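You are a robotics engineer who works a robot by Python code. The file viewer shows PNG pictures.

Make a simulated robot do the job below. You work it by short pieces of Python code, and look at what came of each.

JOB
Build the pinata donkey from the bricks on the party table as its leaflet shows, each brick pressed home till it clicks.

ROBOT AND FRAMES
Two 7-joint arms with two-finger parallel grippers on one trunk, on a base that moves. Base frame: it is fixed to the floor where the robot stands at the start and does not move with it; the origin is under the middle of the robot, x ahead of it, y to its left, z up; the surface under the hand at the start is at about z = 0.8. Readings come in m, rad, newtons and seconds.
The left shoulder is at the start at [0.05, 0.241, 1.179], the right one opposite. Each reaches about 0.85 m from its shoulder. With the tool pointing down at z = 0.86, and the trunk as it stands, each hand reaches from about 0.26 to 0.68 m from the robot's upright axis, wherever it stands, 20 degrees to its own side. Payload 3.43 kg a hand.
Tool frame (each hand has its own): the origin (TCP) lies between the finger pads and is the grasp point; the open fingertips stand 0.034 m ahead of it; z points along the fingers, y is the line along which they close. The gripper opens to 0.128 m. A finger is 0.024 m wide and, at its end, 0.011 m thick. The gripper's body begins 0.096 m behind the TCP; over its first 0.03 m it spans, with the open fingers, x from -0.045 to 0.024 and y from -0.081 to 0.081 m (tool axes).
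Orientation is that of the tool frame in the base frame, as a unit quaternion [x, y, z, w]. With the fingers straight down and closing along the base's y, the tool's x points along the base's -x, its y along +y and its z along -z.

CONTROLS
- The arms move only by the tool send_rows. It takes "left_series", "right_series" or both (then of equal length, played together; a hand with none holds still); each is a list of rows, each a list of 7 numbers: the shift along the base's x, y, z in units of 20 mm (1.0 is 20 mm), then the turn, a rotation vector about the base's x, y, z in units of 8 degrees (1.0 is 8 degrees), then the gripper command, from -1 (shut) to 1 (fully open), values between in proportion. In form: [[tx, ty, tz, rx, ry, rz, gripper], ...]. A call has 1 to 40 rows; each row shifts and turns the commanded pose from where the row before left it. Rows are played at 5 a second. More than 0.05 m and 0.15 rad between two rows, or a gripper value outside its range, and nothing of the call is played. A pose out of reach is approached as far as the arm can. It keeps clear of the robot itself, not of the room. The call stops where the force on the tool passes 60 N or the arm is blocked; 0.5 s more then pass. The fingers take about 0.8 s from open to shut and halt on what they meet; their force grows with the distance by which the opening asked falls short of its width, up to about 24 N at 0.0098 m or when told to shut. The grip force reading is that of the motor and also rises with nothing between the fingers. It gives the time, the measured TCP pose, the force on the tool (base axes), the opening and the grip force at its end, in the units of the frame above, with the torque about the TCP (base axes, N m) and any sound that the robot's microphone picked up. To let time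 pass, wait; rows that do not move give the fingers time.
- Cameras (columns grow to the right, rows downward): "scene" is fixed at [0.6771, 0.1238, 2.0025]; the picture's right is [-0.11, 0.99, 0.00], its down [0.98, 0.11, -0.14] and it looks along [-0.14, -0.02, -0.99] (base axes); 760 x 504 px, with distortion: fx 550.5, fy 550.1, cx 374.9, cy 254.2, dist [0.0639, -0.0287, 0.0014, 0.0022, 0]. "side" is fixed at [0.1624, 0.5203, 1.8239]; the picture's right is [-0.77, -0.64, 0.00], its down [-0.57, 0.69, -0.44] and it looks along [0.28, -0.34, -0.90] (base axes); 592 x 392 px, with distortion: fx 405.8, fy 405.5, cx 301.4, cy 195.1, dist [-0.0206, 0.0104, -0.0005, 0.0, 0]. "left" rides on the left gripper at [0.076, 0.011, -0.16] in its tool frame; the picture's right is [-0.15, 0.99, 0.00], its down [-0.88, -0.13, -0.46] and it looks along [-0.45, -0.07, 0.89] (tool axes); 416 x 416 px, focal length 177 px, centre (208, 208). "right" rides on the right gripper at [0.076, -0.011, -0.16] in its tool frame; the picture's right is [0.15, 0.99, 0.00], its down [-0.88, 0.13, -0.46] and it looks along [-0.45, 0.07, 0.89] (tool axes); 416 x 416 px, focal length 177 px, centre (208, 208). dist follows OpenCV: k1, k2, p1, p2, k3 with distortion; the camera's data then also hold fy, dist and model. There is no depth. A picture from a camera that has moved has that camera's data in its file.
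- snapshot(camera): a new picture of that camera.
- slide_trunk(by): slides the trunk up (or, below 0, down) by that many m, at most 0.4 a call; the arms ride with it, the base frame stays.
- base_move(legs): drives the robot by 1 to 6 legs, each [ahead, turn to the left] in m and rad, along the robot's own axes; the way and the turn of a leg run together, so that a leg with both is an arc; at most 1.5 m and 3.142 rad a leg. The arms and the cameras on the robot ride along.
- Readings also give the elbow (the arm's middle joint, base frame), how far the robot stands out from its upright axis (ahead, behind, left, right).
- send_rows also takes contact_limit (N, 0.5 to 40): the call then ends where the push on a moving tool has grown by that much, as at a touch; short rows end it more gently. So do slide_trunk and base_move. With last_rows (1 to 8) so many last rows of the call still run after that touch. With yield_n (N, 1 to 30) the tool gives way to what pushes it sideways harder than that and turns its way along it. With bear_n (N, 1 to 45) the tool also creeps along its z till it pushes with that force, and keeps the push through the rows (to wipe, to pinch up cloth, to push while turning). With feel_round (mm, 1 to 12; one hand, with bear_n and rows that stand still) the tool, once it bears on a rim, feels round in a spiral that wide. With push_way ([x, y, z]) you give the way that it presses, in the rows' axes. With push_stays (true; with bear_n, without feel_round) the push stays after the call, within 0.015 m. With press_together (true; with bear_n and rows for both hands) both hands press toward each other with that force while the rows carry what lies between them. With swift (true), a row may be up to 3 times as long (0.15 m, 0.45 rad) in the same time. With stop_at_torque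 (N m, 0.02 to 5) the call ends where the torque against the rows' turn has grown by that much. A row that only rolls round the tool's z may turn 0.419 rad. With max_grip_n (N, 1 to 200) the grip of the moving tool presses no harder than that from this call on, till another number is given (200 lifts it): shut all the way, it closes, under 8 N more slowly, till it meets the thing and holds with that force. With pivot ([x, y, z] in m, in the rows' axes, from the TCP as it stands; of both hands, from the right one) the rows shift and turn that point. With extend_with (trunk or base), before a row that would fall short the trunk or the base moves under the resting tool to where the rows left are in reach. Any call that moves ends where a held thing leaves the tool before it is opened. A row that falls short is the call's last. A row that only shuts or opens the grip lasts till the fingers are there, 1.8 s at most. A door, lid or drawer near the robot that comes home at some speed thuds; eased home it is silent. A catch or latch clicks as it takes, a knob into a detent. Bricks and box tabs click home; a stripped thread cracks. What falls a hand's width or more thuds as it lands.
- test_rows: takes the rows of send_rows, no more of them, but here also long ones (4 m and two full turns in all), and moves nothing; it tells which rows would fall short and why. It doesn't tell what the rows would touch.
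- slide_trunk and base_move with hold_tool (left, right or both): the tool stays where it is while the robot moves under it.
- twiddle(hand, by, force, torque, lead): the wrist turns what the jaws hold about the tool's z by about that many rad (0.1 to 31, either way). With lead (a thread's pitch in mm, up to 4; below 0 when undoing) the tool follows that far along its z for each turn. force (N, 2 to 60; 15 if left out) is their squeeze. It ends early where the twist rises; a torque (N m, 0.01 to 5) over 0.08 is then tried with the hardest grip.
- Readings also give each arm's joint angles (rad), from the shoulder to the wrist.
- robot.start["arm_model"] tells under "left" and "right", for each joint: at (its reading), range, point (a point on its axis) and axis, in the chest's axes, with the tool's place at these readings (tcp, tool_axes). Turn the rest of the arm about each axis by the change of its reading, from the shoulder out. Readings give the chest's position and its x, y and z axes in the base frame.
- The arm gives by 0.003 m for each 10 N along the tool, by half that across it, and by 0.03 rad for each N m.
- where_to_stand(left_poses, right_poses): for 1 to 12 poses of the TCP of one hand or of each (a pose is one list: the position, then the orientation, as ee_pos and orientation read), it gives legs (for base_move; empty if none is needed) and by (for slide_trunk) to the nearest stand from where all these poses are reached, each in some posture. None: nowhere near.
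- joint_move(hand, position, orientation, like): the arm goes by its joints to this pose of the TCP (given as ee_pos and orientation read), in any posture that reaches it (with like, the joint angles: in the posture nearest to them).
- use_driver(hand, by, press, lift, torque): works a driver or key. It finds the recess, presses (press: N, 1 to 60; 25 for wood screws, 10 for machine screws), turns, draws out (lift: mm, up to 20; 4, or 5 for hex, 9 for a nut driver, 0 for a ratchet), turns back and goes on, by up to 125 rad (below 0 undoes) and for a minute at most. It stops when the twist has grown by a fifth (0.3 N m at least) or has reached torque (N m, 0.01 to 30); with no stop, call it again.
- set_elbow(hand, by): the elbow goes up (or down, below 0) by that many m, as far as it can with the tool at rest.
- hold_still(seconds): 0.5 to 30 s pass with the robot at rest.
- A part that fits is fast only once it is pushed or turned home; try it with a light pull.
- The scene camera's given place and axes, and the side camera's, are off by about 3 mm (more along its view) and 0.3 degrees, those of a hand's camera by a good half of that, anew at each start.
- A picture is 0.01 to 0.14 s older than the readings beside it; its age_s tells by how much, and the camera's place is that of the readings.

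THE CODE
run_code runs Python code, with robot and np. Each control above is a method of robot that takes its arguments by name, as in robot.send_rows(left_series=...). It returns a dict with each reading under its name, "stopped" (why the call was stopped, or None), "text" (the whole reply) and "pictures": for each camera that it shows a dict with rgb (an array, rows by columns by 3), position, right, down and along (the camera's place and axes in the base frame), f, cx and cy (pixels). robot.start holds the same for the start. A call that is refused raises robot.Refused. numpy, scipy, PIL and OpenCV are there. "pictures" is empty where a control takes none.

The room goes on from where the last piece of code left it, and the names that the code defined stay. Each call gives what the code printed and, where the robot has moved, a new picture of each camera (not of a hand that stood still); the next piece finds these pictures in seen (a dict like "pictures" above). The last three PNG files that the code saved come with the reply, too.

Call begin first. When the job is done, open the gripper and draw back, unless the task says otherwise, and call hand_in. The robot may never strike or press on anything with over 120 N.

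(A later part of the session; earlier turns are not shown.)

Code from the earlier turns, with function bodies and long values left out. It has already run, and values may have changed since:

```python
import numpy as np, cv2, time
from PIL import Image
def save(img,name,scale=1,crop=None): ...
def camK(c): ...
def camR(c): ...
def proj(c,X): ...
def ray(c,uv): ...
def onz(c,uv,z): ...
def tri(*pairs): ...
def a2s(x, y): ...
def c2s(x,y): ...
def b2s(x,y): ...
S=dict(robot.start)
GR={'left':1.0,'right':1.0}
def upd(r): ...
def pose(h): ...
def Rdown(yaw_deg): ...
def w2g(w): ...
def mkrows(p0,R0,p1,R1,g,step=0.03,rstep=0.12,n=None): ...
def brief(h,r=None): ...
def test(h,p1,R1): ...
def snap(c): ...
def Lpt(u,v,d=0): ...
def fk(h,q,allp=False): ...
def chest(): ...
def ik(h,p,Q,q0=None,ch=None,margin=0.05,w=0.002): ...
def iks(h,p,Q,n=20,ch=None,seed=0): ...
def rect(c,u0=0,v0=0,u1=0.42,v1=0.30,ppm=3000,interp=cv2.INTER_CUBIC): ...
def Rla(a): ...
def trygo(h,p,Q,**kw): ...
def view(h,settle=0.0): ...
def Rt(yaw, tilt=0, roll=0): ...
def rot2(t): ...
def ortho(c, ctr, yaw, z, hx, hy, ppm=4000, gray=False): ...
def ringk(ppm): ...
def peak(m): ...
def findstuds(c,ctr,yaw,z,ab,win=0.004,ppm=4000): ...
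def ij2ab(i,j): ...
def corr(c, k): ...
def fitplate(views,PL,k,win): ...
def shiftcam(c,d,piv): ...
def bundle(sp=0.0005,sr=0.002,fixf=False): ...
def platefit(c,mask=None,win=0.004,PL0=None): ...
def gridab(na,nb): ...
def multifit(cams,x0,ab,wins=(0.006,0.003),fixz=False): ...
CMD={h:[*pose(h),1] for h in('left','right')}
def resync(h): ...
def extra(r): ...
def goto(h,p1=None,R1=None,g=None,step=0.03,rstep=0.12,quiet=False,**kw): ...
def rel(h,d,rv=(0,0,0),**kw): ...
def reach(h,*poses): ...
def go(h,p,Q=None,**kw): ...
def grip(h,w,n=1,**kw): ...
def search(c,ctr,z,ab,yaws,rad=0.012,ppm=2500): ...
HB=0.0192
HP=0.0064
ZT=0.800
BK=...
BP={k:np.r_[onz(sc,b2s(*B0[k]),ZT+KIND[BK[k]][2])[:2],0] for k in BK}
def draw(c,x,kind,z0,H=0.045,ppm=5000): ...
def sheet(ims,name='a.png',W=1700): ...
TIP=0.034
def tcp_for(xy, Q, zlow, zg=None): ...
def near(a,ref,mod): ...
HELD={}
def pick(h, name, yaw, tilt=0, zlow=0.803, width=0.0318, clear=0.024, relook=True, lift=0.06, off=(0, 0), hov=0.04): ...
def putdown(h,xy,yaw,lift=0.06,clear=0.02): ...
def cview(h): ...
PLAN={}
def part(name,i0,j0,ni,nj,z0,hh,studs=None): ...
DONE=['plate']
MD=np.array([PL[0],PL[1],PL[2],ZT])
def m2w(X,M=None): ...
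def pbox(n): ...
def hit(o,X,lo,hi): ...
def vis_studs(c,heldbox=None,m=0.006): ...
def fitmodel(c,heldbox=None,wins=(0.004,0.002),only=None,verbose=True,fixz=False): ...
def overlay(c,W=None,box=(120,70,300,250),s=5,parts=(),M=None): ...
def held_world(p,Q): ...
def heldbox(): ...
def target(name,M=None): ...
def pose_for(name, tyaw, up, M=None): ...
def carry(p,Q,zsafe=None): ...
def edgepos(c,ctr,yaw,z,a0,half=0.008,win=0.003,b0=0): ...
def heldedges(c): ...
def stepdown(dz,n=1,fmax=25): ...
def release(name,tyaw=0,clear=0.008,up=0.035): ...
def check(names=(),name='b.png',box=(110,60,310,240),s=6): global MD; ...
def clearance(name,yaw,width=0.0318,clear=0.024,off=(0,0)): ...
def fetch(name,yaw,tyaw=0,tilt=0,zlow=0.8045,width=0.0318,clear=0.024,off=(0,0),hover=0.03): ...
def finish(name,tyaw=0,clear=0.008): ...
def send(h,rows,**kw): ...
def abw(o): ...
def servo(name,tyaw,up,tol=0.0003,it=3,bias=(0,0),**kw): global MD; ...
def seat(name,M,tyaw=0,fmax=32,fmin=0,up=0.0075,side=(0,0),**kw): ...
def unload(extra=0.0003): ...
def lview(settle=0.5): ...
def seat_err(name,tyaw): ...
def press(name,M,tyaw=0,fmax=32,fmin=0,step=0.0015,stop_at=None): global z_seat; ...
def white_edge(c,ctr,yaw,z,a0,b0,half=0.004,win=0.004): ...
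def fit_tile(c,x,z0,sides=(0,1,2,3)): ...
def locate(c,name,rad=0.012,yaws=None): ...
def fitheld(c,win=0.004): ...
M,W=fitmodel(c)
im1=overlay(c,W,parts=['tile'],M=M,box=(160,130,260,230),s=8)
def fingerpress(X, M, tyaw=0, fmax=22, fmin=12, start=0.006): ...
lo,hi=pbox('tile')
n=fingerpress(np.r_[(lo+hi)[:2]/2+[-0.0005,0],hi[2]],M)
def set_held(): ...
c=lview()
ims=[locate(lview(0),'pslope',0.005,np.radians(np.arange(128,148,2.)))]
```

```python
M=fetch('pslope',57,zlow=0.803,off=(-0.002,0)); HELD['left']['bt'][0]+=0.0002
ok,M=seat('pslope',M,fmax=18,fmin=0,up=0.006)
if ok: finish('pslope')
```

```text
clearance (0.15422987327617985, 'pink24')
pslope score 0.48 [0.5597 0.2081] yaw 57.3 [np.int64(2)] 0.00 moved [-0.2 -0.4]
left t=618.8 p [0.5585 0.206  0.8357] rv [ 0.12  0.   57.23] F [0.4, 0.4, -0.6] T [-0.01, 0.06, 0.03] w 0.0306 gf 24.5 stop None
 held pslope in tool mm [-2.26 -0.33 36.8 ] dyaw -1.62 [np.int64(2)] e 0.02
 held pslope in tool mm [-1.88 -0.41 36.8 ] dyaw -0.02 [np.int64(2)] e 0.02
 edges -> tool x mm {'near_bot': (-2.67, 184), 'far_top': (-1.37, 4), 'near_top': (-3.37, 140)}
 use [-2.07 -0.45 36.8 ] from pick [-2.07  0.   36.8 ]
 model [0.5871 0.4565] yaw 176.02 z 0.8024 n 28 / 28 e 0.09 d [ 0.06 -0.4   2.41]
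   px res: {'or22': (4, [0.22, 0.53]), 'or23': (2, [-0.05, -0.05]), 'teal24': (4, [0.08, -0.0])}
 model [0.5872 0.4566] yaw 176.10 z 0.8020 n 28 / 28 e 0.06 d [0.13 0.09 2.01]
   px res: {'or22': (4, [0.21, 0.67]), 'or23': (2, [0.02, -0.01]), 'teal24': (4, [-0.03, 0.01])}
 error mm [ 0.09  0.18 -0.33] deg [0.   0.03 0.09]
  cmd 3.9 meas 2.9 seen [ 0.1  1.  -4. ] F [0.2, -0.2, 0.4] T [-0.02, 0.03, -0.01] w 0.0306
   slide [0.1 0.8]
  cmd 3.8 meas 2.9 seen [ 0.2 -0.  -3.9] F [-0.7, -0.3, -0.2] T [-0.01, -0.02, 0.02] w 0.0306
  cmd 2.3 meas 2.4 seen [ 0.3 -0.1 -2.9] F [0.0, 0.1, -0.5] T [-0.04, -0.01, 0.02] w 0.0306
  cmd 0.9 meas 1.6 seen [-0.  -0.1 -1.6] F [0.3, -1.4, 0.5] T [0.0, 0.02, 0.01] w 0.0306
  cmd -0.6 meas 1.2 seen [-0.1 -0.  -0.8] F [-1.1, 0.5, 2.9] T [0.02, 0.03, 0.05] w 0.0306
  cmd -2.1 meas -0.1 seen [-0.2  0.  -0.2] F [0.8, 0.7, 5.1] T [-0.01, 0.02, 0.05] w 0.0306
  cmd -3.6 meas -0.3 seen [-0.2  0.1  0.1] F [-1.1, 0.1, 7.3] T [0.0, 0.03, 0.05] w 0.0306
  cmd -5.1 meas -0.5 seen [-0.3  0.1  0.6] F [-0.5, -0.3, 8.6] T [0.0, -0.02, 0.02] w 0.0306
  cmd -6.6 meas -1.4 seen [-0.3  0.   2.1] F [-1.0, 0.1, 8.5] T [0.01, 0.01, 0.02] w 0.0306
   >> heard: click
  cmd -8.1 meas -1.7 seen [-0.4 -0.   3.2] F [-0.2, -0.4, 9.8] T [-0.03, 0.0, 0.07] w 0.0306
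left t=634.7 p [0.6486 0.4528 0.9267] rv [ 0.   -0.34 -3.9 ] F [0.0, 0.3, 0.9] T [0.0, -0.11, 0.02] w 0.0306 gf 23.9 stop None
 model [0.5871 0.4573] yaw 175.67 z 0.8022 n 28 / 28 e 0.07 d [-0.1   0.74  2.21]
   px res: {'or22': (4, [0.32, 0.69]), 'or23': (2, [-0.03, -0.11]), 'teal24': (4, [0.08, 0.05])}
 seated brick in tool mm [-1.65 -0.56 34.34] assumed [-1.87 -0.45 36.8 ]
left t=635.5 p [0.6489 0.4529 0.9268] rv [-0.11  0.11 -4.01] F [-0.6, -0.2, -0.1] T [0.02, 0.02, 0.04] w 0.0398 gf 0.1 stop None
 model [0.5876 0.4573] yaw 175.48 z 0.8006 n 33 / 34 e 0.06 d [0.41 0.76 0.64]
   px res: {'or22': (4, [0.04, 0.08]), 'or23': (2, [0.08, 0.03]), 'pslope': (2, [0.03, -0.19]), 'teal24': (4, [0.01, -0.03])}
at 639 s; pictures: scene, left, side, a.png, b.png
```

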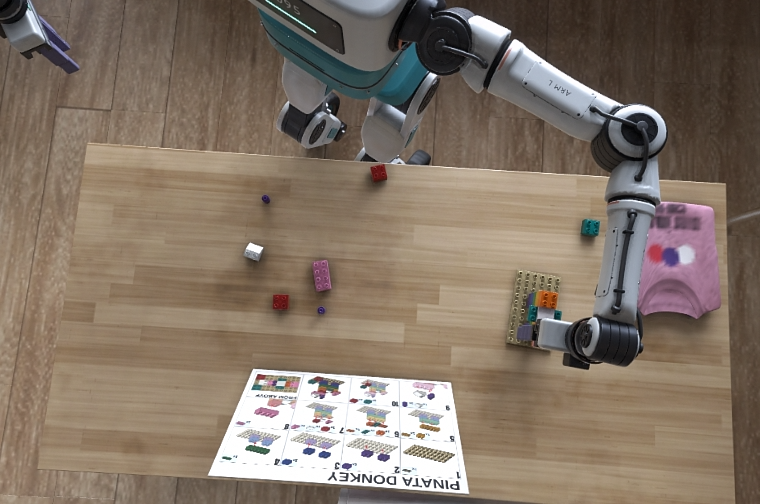

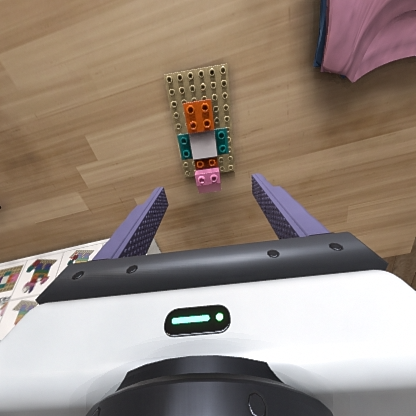

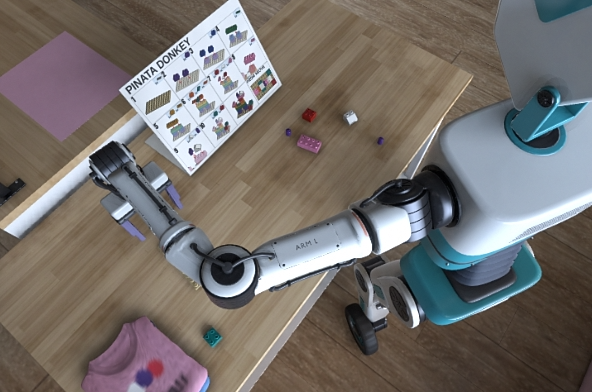

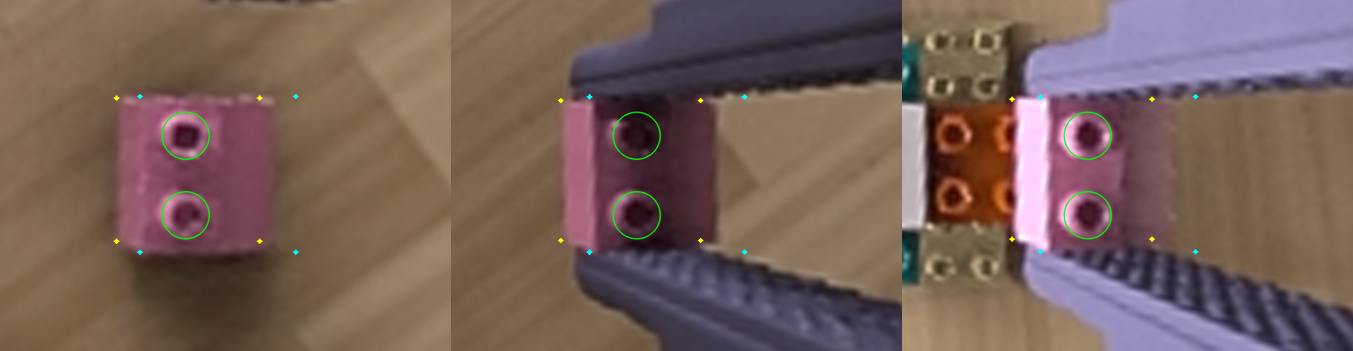

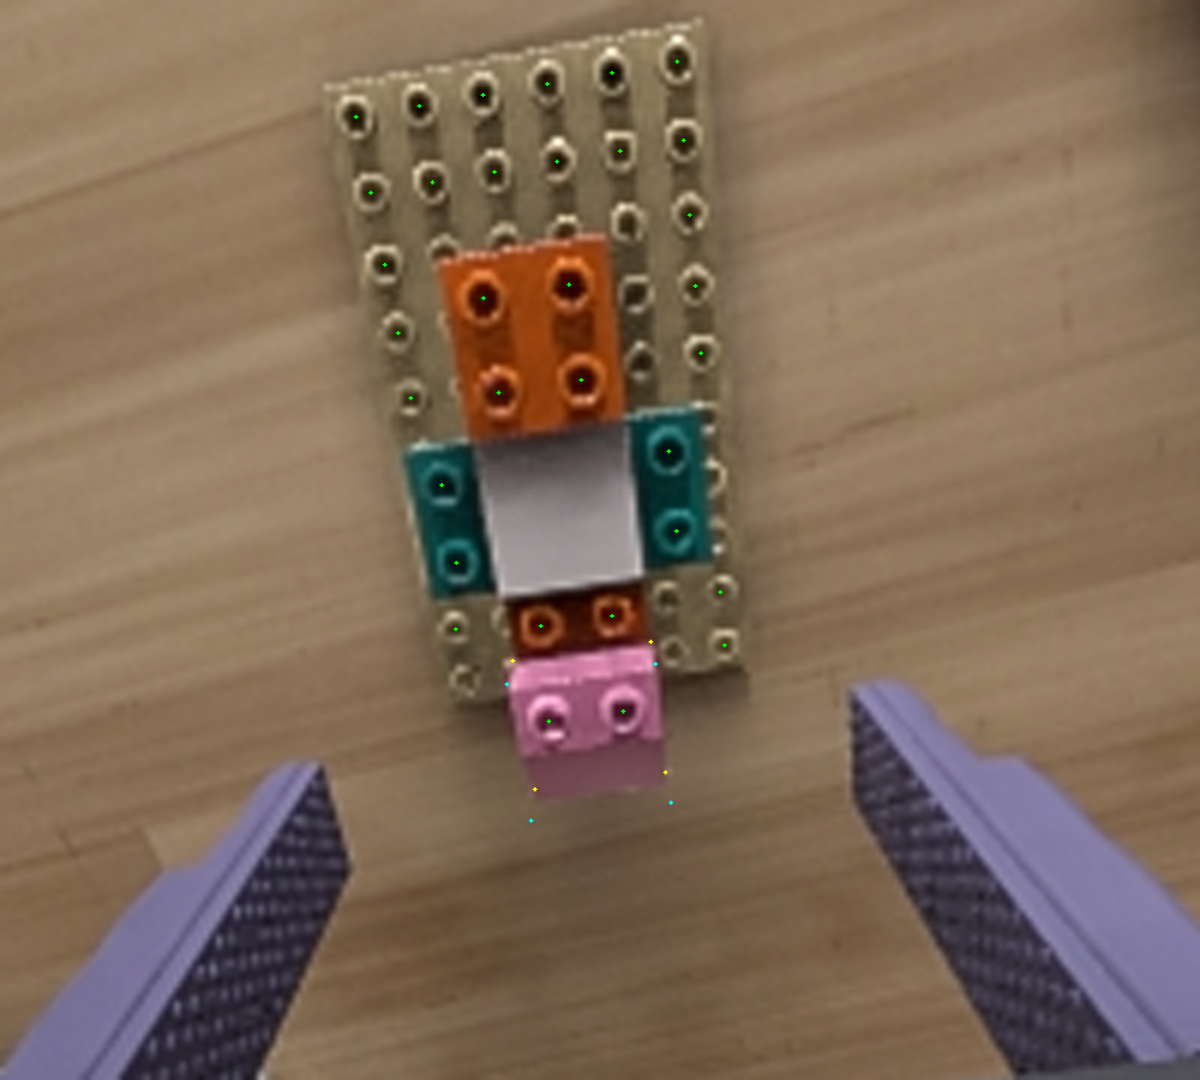

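```python
for n,q in PLAN.items():
    nb=round((q['z0']-(2*HP if n in('pslope','tile') else HP))/HB) if n!='plate' else 0
    q['z0']-=nb*0.0001
    if q['h']==HB: q['h']=0.0191
carry(np.array([0.355,0.09,0.90]),Rt(-10)); c=lview(); sheet([locate(c,'red_a')]); print(S['left_joint angles'])
```

```text
left hand would fall short: row 10, 11, 12 (row 10: joint 4 at its end (1 is at the shoulder); short by 0.032 m and 0.0 rad; the last pose is in reach with the trunk moved by -0.2 m; with extend_with the robot looks for a place from which the rows are in reach)
Traceback (most recent call last):
  File "code47", line 6, in <module>
    carry(np.array([0.355,0.09,0.90]),Rt(-10)); c=lview(); sheet([locate(c,'red_a')]); print(S['left_joint angles'])
    ~~~~~^^^^^^^^^^^^^^^^^^^^^^^^^^^^^^^^^^^^^
  File "code26", line 27, in carry
    if not reach('left',(a,Q0),(b,Q),(p,Q)): raise RuntimeError('reach')
                                             ^^^^^^^^^^^^^^^^^^^^^^^^^^^
RuntimeError: reach
at 639 s; pictures: scene, side
```

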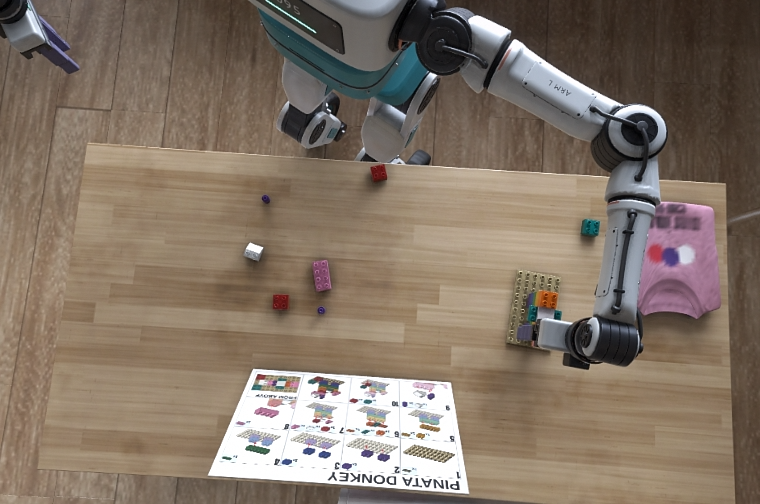

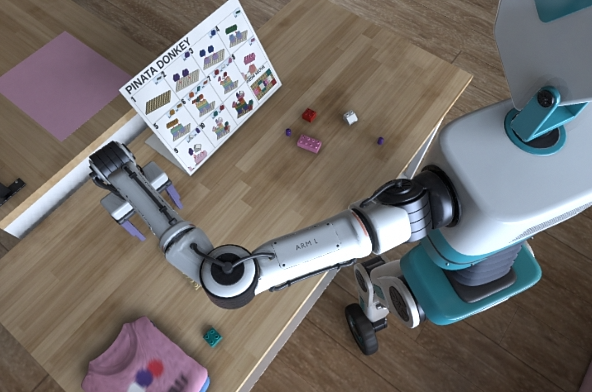

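```python
PLAN['red_a'],PLAN['red_b']=PLAN['red_b'],PLAN['red_a']; print(PLAN['red_b'])
carry(np.array([0.63,-0.085,0.89]),Rt(-30)); locate(lview(),'red_b',0.006)
print(clearance('red_b',5),clearance('red_b',-85))
M=fetch('red_b',5); HELD['left']['bt'][0]+=0.0002
ok,M=seat('red_b',M,fmax=18,fmin=11,up=0.006)
if ok: finish('red_b')
```

```text
{'i0': 5, 'j0': 2, 'ni': 2, 'nj': 2, 'z0': 0.10189999999999999, 'h': 0.0191, 'studs': [(5, 2), (5, 3), (6, 2), (6, 3)]}
red_b score 0.26 [ 0.6301 -0.0847] yaw 5.5 [np.int64(4)] 0.01 moved [-4.9  0.3]
(0.03566651405344354, 'pink24') (0.0597395442431984, 'pink24')
clearance (0.03566651405344354, 'pink24')
red_b score 0.31 [ 0.6315 -0.0854] yaw 5.0 [np.int64(4)] 0.07 moved [ 1.5 -0.7]
left t=655.3 p [ 0.6318 -0.0849  0.8381] rv [0.   0.23 4.81] F [-0.1, 1.0, -0.3] T [0.02, -0.03, 0.0] w 0.0307 gf 23.4 stop None
 held red_b in tool mm [-0.34 -0.45 38.44] dyaw -0.94 [np.int64(4)] e 0.13
 held red_b in tool mm [-0.14 -0.7  38.44] dyaw -0.76 [np.int64(4)] e 0.09
 edges -> tool x mm {'near_bot': (-0.74, 61), 'far_top': (-0.54, 95), 'near_top': (-1.64, 86)}
 use [-0.24 -0.45 38.44] from pick [ 0.06  0.   38.44]
 model [0.5852 0.4563] yaw 175.44 z 0.8019 n 23 / 23 e 0.07 d [-2.43 -1.06  1.92]
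   px res: {'pslope': (2, [0.11, -0.0])}
 model [0.5858 0.4568] yaw 175.41 z 0.8010 n 20 / 22 e 0.05 d [0.58 0.48 1.  ]
   px res: {}
 error mm [ 0.48  0.49 -0.8 ] deg [-0.01 -0.01 -0.05]
 model [0.5857 0.4564] yaw 175.33 z 0.8021 n 22 / 22 e 0.07 d [-0.12 -0.39  2.14]
   px res: {'or23': (2, [0.12, 0.4])}
 error mm [-0.15 -0.33  1.25] deg [-0.02 -0.02 -0.16]
 model [0.5857 0.4562] yaw 175.44 z 0.8009 n 21 / 22 e 0.06 d [ 0.05 -0.19  0.91]
   px res: {'or23': (1, [0.39, 0.68])}
 error mm [-0.1  -0.41 -1.03] deg [-0.03 -0.02 -0.07]
  cmd 4.0 meas 3.5 seen [-0.1  0.5 -3.8] F [-0.3, 0.5, 0.2] T [0.0, 0.0, -0.03] w 0.0307
  cmd 2.5 meas 2.5 seen [-0.3 -0.1 -2.7] F [-0.3, 0.8, -0.1] T [0.0, -0.01, -0.01] w 0.0307
  cmd 1.0 meas 2.1 seen [-0.3 -0.  -3.1] F [0.3, -0.2, 3.8] T [0.05, 0.03, 0.01] w 0.0307
  cmd -0.5 meas 3.0 seen [-0.3 -0.1 -2.9] F [0.3, 0.6, 5.9] T [0.02, 0.02, -0.02] w 0.0307
  cmd -2.0 meas 2.8 seen [-0.5  0.  -1.6] F [-0.4, 0.2, 8.2] T [0.0, -0.01, 0.01] w 0.0307
  cmd -3.5 meas 0.6 seen [-0.8 -0.1 -1. ] F [0.9, 1.2, 9.7] T [0.04, -0.06, -0.01] w 0.0307
  cmd -5.0 meas 0.0 seen [-0.5 -0.1  0. ] F [-0.4, 0.9, 9.7] T [-0.02, 0.01, 0.02] w 0.0307
   >> heard: click
  cmd -6.5 meas -0.1 seen [-0.5 -0.1  0.1] F [-0.5, 0.0, 11.6] T [0.04, 0.06, -0.02] w 0.0307
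left t=674.7 p [0.5715 0.4574 0.9413] rv [ 0.11 -0.11 -4.36] F [0.2, -0.7, -0.1] T [-0.03, 0.01, 0.01] w 0.0307 gf 23.8 stop None
 model [0.5858 0.4562] yaw 175.55 z 0.8005 n 20 / 22 e 0.05 d [0.09 0.04 0.49]
   px res: {}
 seated brick in tool mm [ 0.3  -0.57 38.26] assumed [-0.04 -0.45 38.44]
left t=675.5 p [0.5693 0.4578 0.9404] rv [ 0.11 -0.11 -4.36] F [-0.1, -0.9, 0.2] T [0.0, 0.0, 0.0] w 0.0399 gf 0.0 stop None
 model [0.5858 0.4559] yaw 175.80 z 0.8013 n 32 / 35 e 0.08 d [ 0.11 -0.31  1.25]
   px res: {'pslope': (2, [-0.02, -0.08]), 'red_b': (4, [0.07, 0.14]), 'teal24': (2, [-0.0, 0.03])}
at 679 s; pictures: scene, left, side, a.png, b.png
```

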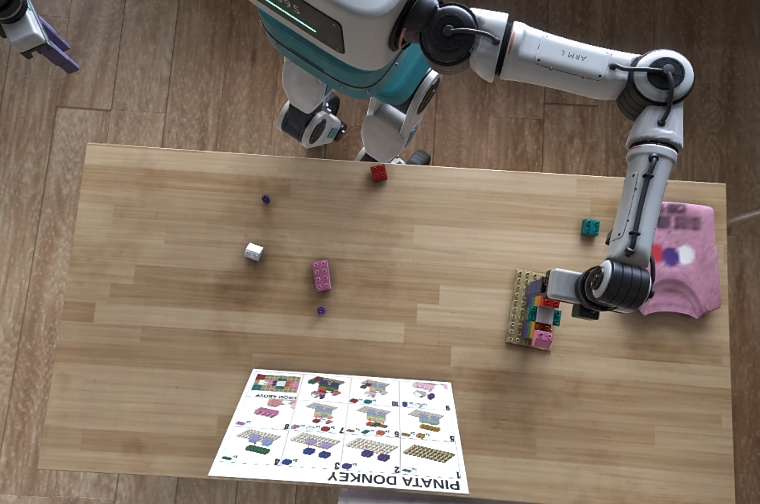

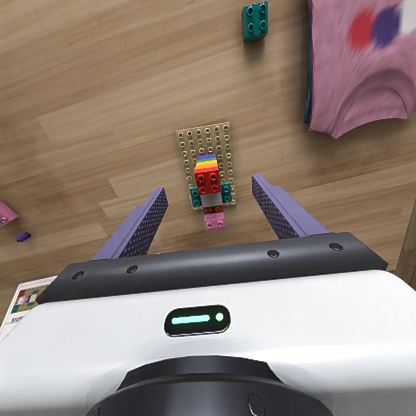

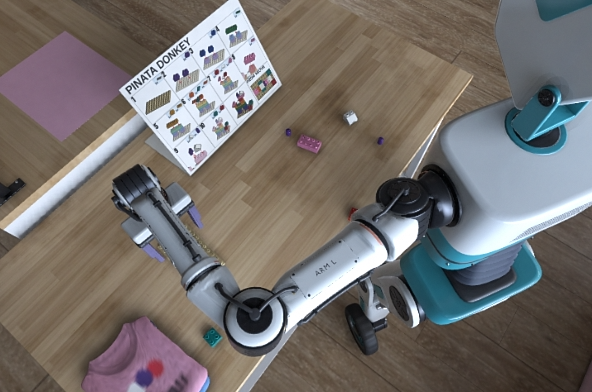

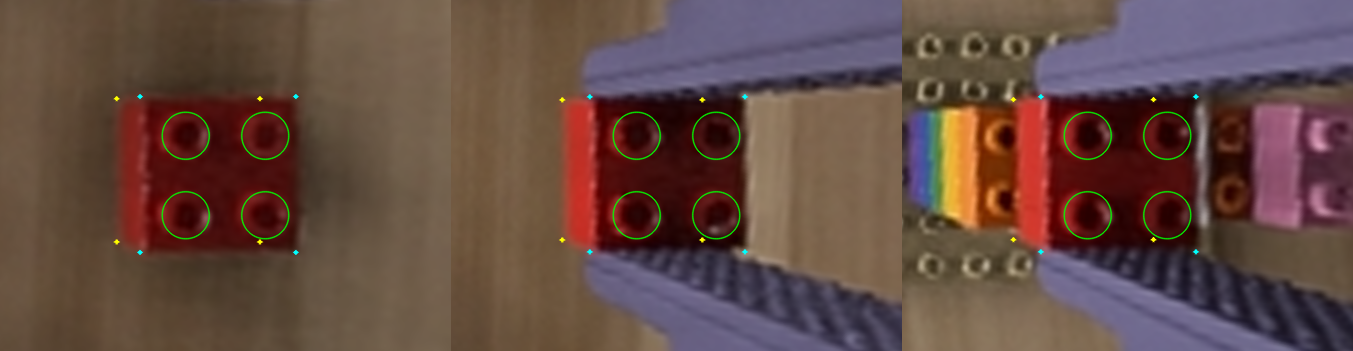

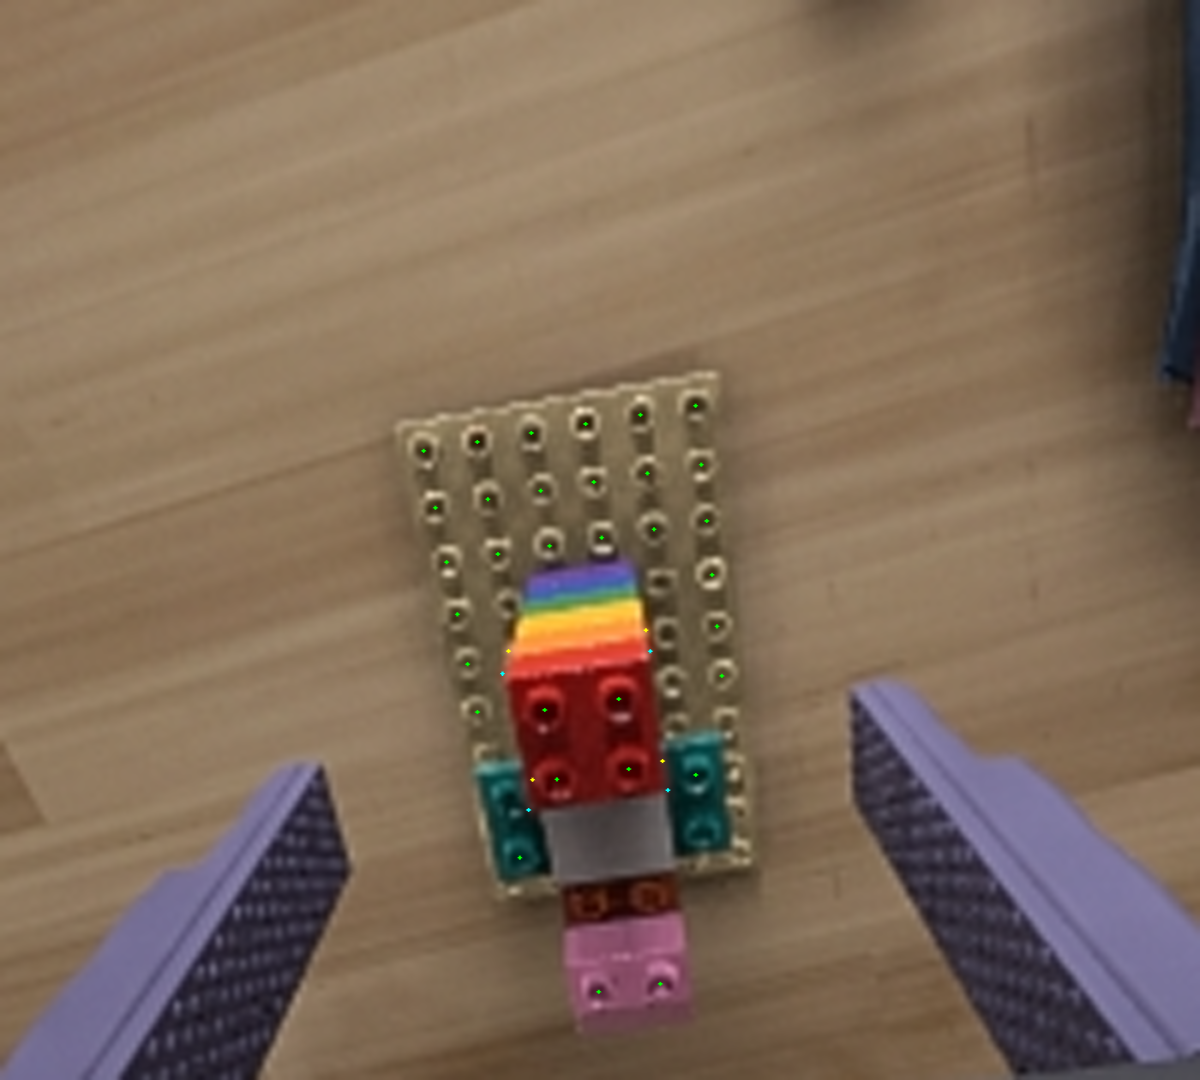

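```python
vis_studs.__defaults__=(None,0.0045)
M=fetch('pink24',15,off=(0.0159,0)); HELD['left']['bt'][0]+=0.0003
ok,M=seat('pink24',M,fmax=18,fmin=11,up=0.006)
if ok: finish('pink24')
```

```text
clearance (0.03585833754979756, 'ear_b')
pink24 score 0.47 [ 0.5651 -0.0054] yaw 15.5 [np.int64(8)] 0.04 moved [-0.3 -1.1]
left t=689.5 p [ 0.5802 -0.0011  0.8373] rv [-0.11  0.   15.63] F [-0.5, -0.1, 0.0] T [-0.03, -0.02, -0.02] w 0.0309 gf 24.0 stop None
 held pink24 in tool mm [15.55 -0.22 38.32] dyaw -0.58 [np.int64(8)] e 0.13
 held pink24 in tool mm [15.65 -0.45 38.32] dyaw -0.50 [np.int64(8)] e 0.09
 edges -> tool x mm {'near_bot': (15.17, 163), 'far_top': (14.87, 43), 'near_top': (17.77, 170)}
 use [15.6  -0.45 38.32] from pick [15.87  0.   38.32]
 model [0.5859 0.4547] yaw 175.68 z 0.8017 n 16 / 17 e 0.07 d [ 0.07 -1.17  1.69]
   px res: {'pslope': (1, [0.15, 0.03])}
 model [0.5861 0.456 ] yaw 175.49 z 0.8020 n 13 / 15 e 0.10 d [0.26 1.28 1.96]
   px res: {'or23': (1, [0.09, 0.34]), 'pslope': (1, [-0.09, 0.15])}
 error mm [0.31 1.18 0.38] deg [ 0.02  0.02 -0.2 ]
 model [0.5856 0.4561] yaw 175.55 z 0.8001 n 11 / 15 e 0.04 d [-0.51  0.15  0.05]
   px res: {}
 error mm [-0.57  0.05 -1.83] deg [ 0.04  0.04 -0.17]
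 model [0.5863 0.4563] yaw 175.63 z 0.8015 n 13 / 15 e 0.07 d [0.68 0.14 1.51]
   px res: {'pslope': (2, [0.06, 0.19])}
 error mm [0.41 0.07 1.51] deg [ 0.05  0.05 -0.1 ]
  cmd 4.0 meas 4.0 seen [-0.1 -0.1 -4.5] F [0.0, -0.1, 0.6] T [0.03, -0.01, 0.0] w 0.0309
  cmd 2.6 meas 4.0 seen [ 0.2  0.1 -4.2] F [0.4, -0.1, 1.4] T [-0.05, -0.01, 0.0] w 0.0309
  cmd 1.1 meas 3.7 seen [-0.   0.  -2.8] F [0.2, 0.6, 4.0] T [0.03, 0.02, 0.01] w 0.0309
  cmd -0.4 meas 3.5 seen [-0.2  0.  -2.3] F [0.4, 0.1, 5.7] T [0.02, 0.0, 0.02] w 0.0309
  cmd -1.9 meas 2.5 seen [-0.1  0.1 -3.8] F [0.2, 0.8, 7.9] T [0.02, 0.01, 0.02] w 0.0309
  cmd -3.4 meas -0.5 seen [-0.3  0.1 -0.9] F [0.1, -0.5, 7.6] T [-0.01, -0.01, 0.04] w 0.0309
  cmd -4.9 meas -0.8 seen [-0.5  0.   0.8] F [0.0, 0.8, 10.0] T [-0.03, 0.0, 0.0] w 0.0309
   >> heard: click
  cmd -6.4 meas -0.9 seen [-0.4  0.   0.6] F [-0.5, -0.4, 11.7] T [0.05, 0.08, -0.01] w 0.0309
left t=708.2 p [0.5701 0.4586 0.9599] rv [-0.11 -0.23 -4.24] F [-0.8, -0.3, 1.3] T [0.05, -0.08, 0.03] w 0.0309 gf 24.0 stop None
 model [0.5859 0.4567] yaw 175.75 z 0.8000 n 12 / 15 e 0.08 d [-0.39  0.41  0.01]
   px res: {'pslope': (1, [0.21, 0.15])}
 seated brick in tool mm [16.1  -0.23 38.31] assumed [15.9  -0.45 38.32]
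left t=709.0 p [0.5708 0.4582 0.9585] rv [-0.11 -0.23 -4.24] F [0.0, -0.6, 0.4] T [-0.01, 0.01, -0.02] w 0.0402 gf 0.1 stop None
 model [0.5868 0.4565] yaw 175.57 z 0.8003 n 21 / 30 e 0.07 d [0.5  0.28 0.3 ]
   px res: {'pink24': (8, [-0.04, -0.03]), 'teal24': (1, [0.21, 0.15])}
at 713 s; pictures: scene, left, side, a.png, b.png
```

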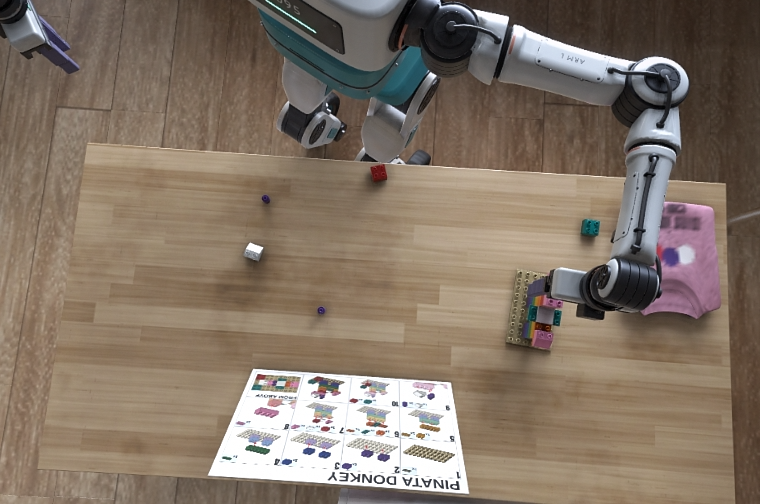

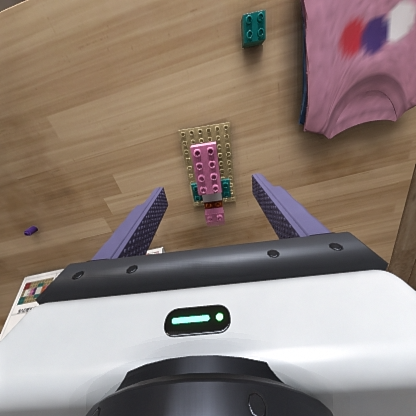

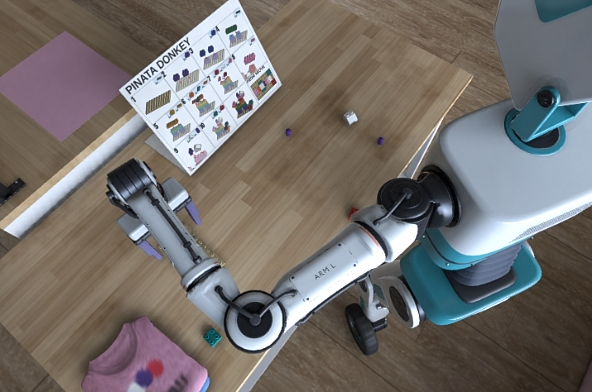

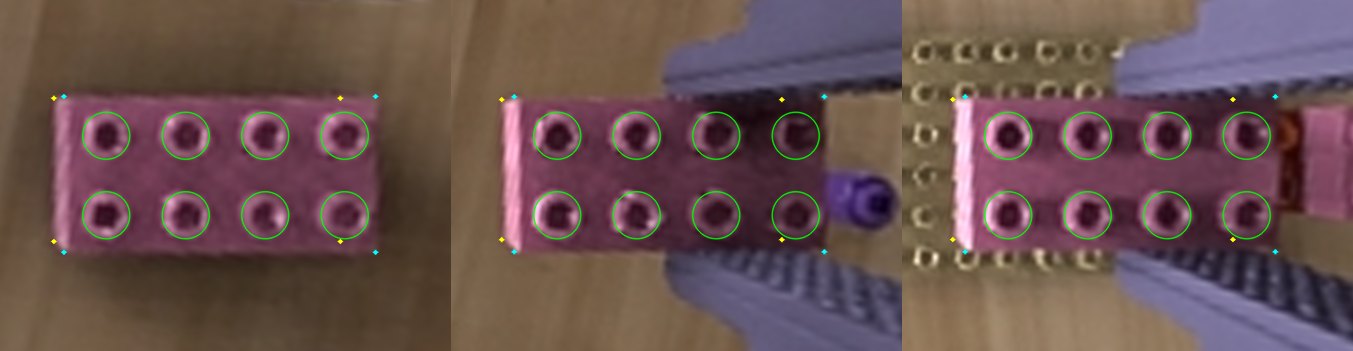

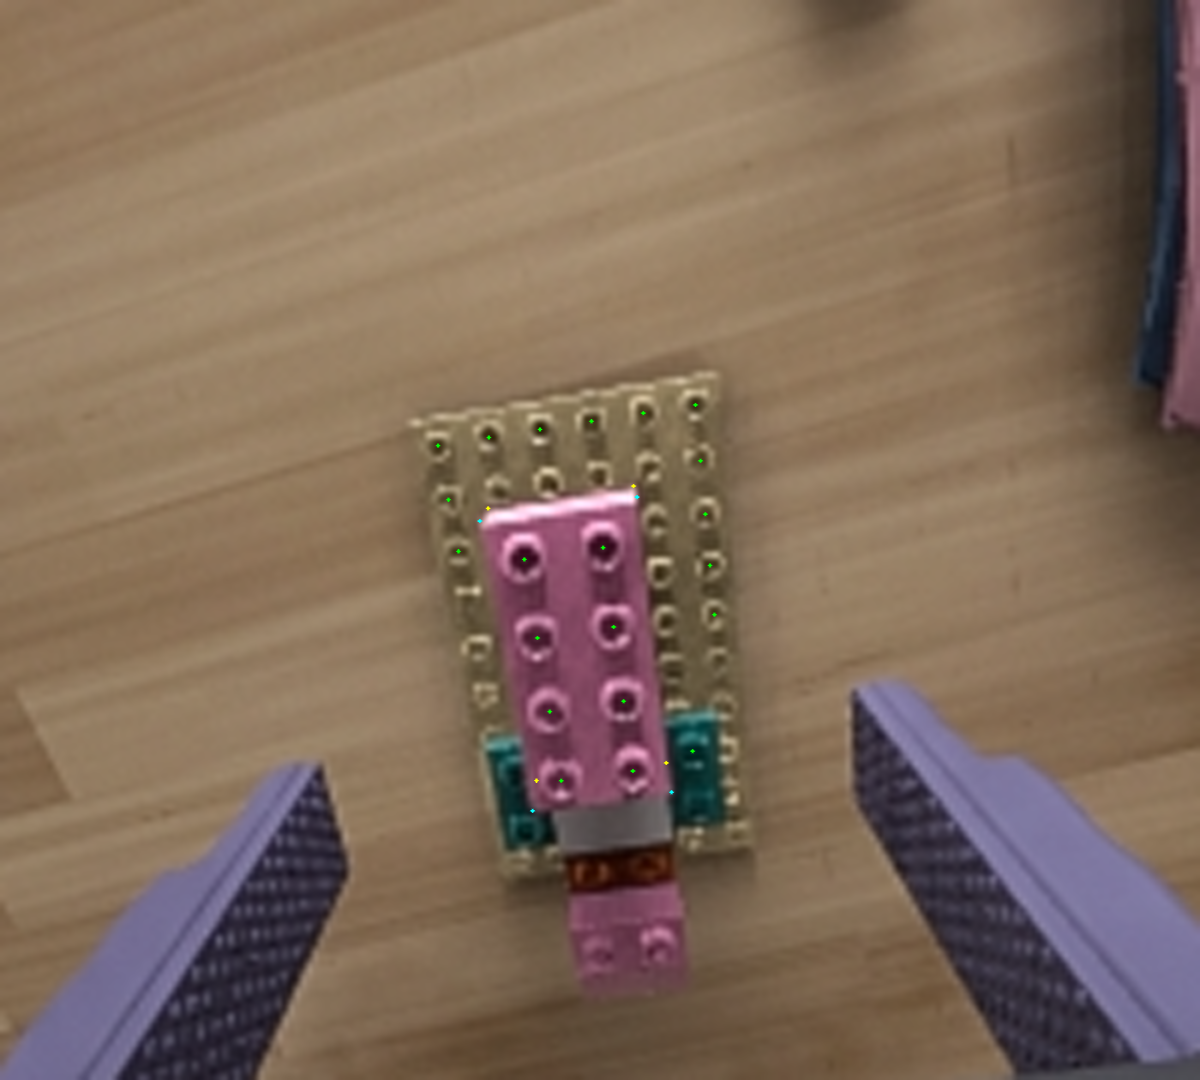

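```python
print(BP['ear_a'],BP['ear_b'])
def set_held():
    H=HELD['left']; Q=H['Q']; b=Q.inv().apply(np.r_[H['bp'][:2],ZT]-H['p']); b[1]=0
    yw=np.radians(H['yaw'] if BK[H['name']]=='ear' else near(H['yaw'],np.degrees(H['bp'][2]),90))
    H['bt']=b; H['at']=Q.inv().apply([np.cos(yw),np.sin(yw),0]); H['meas']=[]; H['bt0']=b.copy()
M=fetch('ear_a',-20,tyaw=90,zlow=0.8075,width=0.0158)
c=lview(0); M,W=fitmodel(c,heldbox()); Image.fromarray(overlay(c,W,parts=['ear_a'],M=M,box=(130,90,290,240),s=7)).save('b.png')
```

```text
[ 0.41 -0.15  0.  ] [0.6392 0.0045 0.    ]
clearance (0.08747692845992358, 'wslope')
ear_a score 0.36 [ 0.4098 -0.1489] yaw 0.0 [np.int64(1)] 0.00 moved [-0.2  1.1]
left t=724.6 p [ 0.4098 -0.1497  0.8406] rv [  0.12   0.   -20.17] F [0.9, -0.5, -1.0] T [-0.01, -0.01, 0.01] w 0.0141 gf 24.3 stop None
 held ear_a in tool mm [-1.42  3.17 41.36] dyaw 0.00 [np.int64(1)] e 0.00
 held ear_a in tool mm [-1.5   2.75 41.36] dyaw 0.00 [np.int64(1)] e 0.00
 edges -> tool x mm {'near_bot': (2.05, 20), 'far_top': (0.55, 69), 'near_top': (-1.95, 27)}
 use [-1.46 -0.45 41.36] from pick [ 0.05  0.   41.36]
Traceback (most recent call last):
  File "code50", line 7, in <module>
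    M=fetch('ear_a',-20,tyaw=90,zlow=0.8075,width=0.0158)
  File "code31", line 35, in fetch
    if np.abs(m-H['bt0']).max()>0.002: sheet(ims); raise RuntimeError('held pose odd')
                                                   ^^^^^^^^^^^^^^^^^^^^^^^^^^^^^^^^^^^
RuntimeError: held pose odd
at 734 s; pictures: scene, left, side, a.png
```

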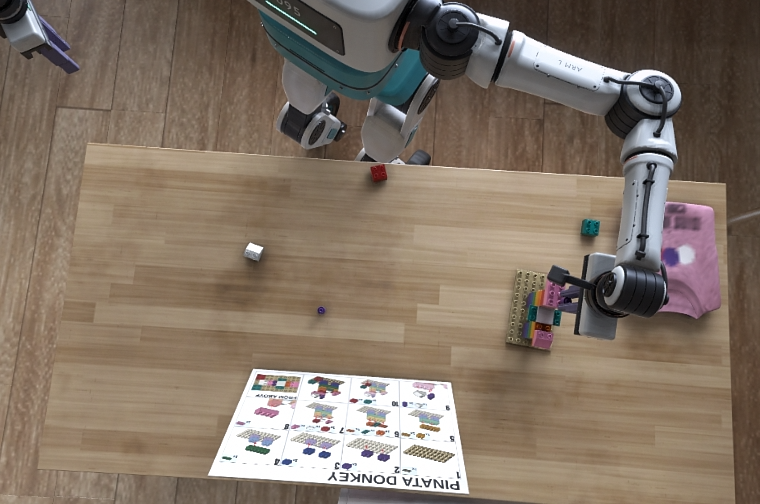

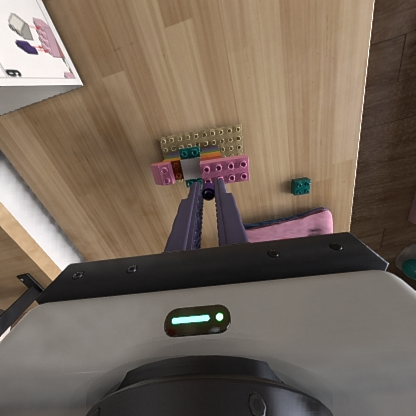

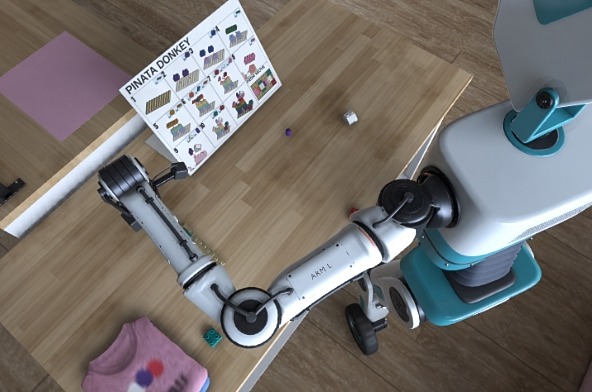

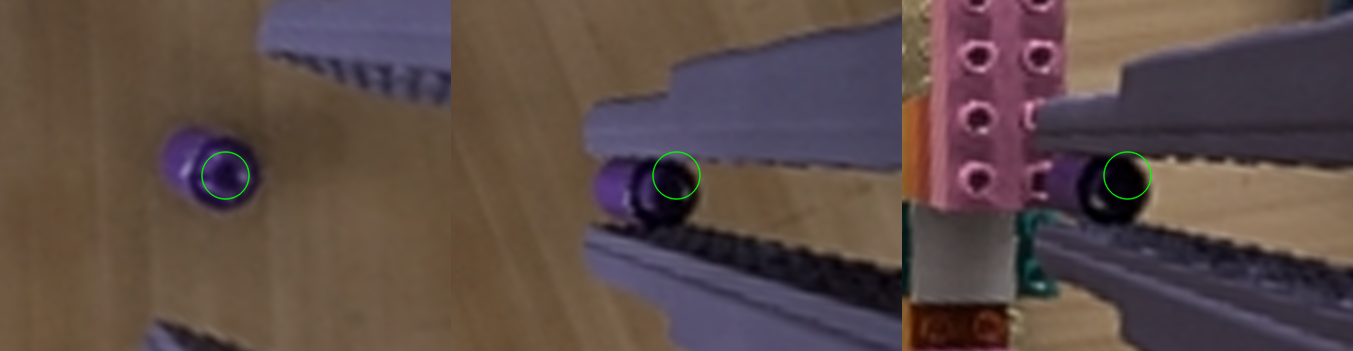

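```python
def earedges(c):
    H=HELD['left']; b,yw=held_world(c['p'],c['Q']); fw=-c['Q'].apply([1,0,0]); ty=np.arctan2(fw[1],fw[0]); L=0.0077; out={}
    for nm,z,a0 in(('near_bot',b[2],-L),('far_top',b[2]+HB,L)):
        a,s=edgepos(c,b,ty,z,a0,half=0.0015,win=0.003); out[nm]=(round(float(-(a-a0)+H['bt'][0])*1000,2),int(s))
    print(' ear edges -> tool x mm',out); return out
H=HELD['left']; H['bt'][0]=0.0
p0,Q0,_=CMD['left']; go('left',p0+[0,0.075,0.005],quiet=True); c=lview(); e=earedges(c)
b,yw=held_world(c['p'],c['Q']); im=draw(c,np.r_[b[:2],yw],'ear',b[2],H=0.03,ppm=10000); sheet([im])
```

```text
ear edges -> tool x mm {'near_bot': (-0.7, 66), 'far_top': (-0.2, 80)}
at 735 s; pictures: scene, left, side, a.png
```

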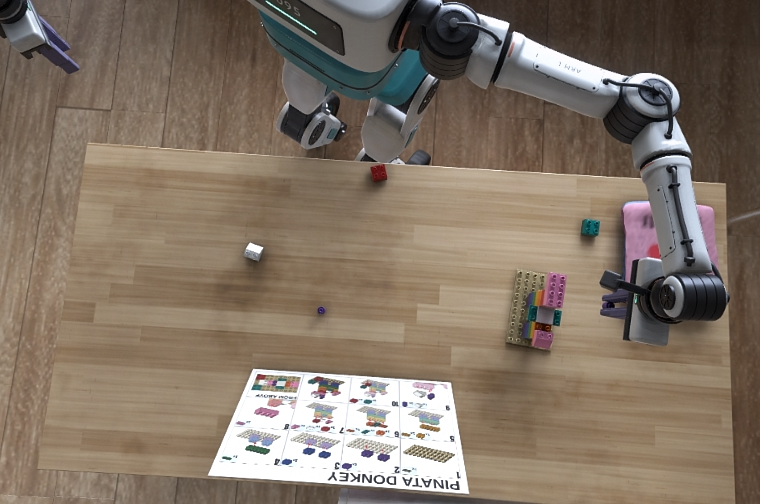

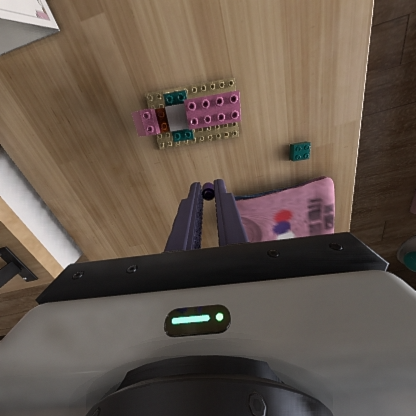

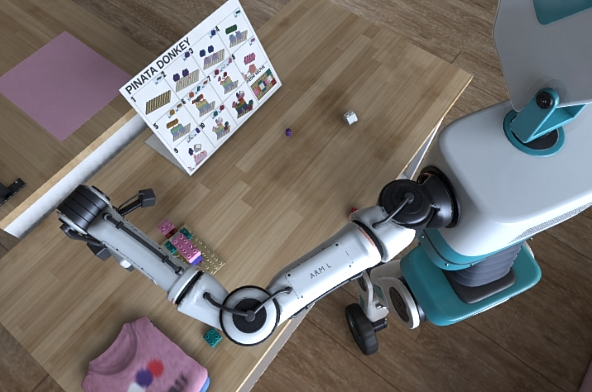

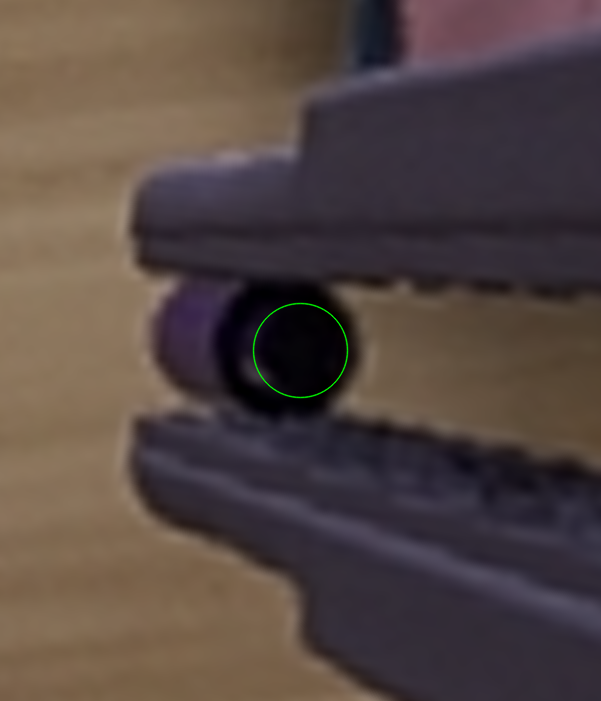

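```python
H['bt'][0]=0.0003
p,Q=pose_for('ear_a',90,0.03); go('left',p,Q,quiet=True); c=lview(); M,W=fitmodel(c,heldbox()); MD[:3]=M[:3]
ok,M=seat('ear_a',M,tyaw=90,fmax=9,fmin=5,up=0.007); print(ok)
c=lview(0); M,W=fitmodel(c,heldbox()); Image.fromarray(overlay(c,W,parts=['ear_a'],M=M,box=(140,110,280,230),s=8)).save('b.png')
```

```text
model [0.5877 0.457 ] yaw 175.59 z 0.8014 n 26 / 30 e 0.14 d [0.88 0.44 1.39]
   px res: {'pink24': (5, [0.14, 0.21]), 'pslope': (1, [0.31, 0.31]), 'teal24': (2, [0.1, -0.12])}
 model [0.587  0.4566] yaw 175.73 z 0.8009 n 26 / 27 e 0.15 d [-0.68 -0.4   0.86]
   px res: {'pink24': (3, [0.24, 0.33]), 'pslope': (2, [0.34, 0.28]), 'teal24': (2, [0.13, 0.11])}
 error mm [-0.75 -0.41 -0.62] deg [0.   0.   0.14]
 model [0.5873 0.4565] yaw 175.70 z 0.8017 n 26 / 27 e 0.13 d [ 0.29 -0.05  1.66]
   px res: {'pink24': (3, [0.12, 0.23]), 'pslope': (2, [0.33, 0.27]), 'teal24': (2, [0.26, 0.01])}
 error mm [-0.02 -0.18  0.73] deg [-0.01 -0.01  0.11]
  cmd 4.1 meas 5.2 seen [-0.  -0.  -4.4] F [0.2, 0.0, 0.7] T [-0.04, 0.01, 0.02] w 0.0141
  cmd 2.6 meas 2.7 seen [-0.1 -0.1 -2.8] F [0.3, 0.7, 0.1] T [0.03, 0.0, -0.02] w 0.0141
  cmd 1.1 meas 2.8 seen [-0.2 -0.2 -2.4] F [-0.8, 0.2, 3.4] T [0.04, 0.01, 0.01] w 0.0141
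  cmd -0.4 meas 0.4 seen [-0.3 -0.2 -0.6] F [-0.4, 0.3, 3.4] T [0.03, -0.02, 0.0] w 0.0141
   >> heard: click
  cmd -1.9 meas -0.8 seen [-0.2 -0.3  1. ] F [-0.4, 0.7, 3.8] T [0.02, 0.01, 0.01] w 0.0141
  cmd -3.4 meas -1.2 seen [-0.4 -0.2  0.6] F [-0.2, 1.2, 6.2] T [0.02, 0.01, -0.03] w 0.0141
True
 model [0.5871 0.4566] yaw 175.57 z 0.8011 n 24 / 27 e 0.10 d [-0.26  0.09  1.08]
   px res: {'pink24': (3, [0.03, 0.38]), 'pslope': (1, [0.15, 0.21]), 'teal24': (2, [0.22, 0.0])}
at 744 s; pictures: scene, left, side, b.png
```

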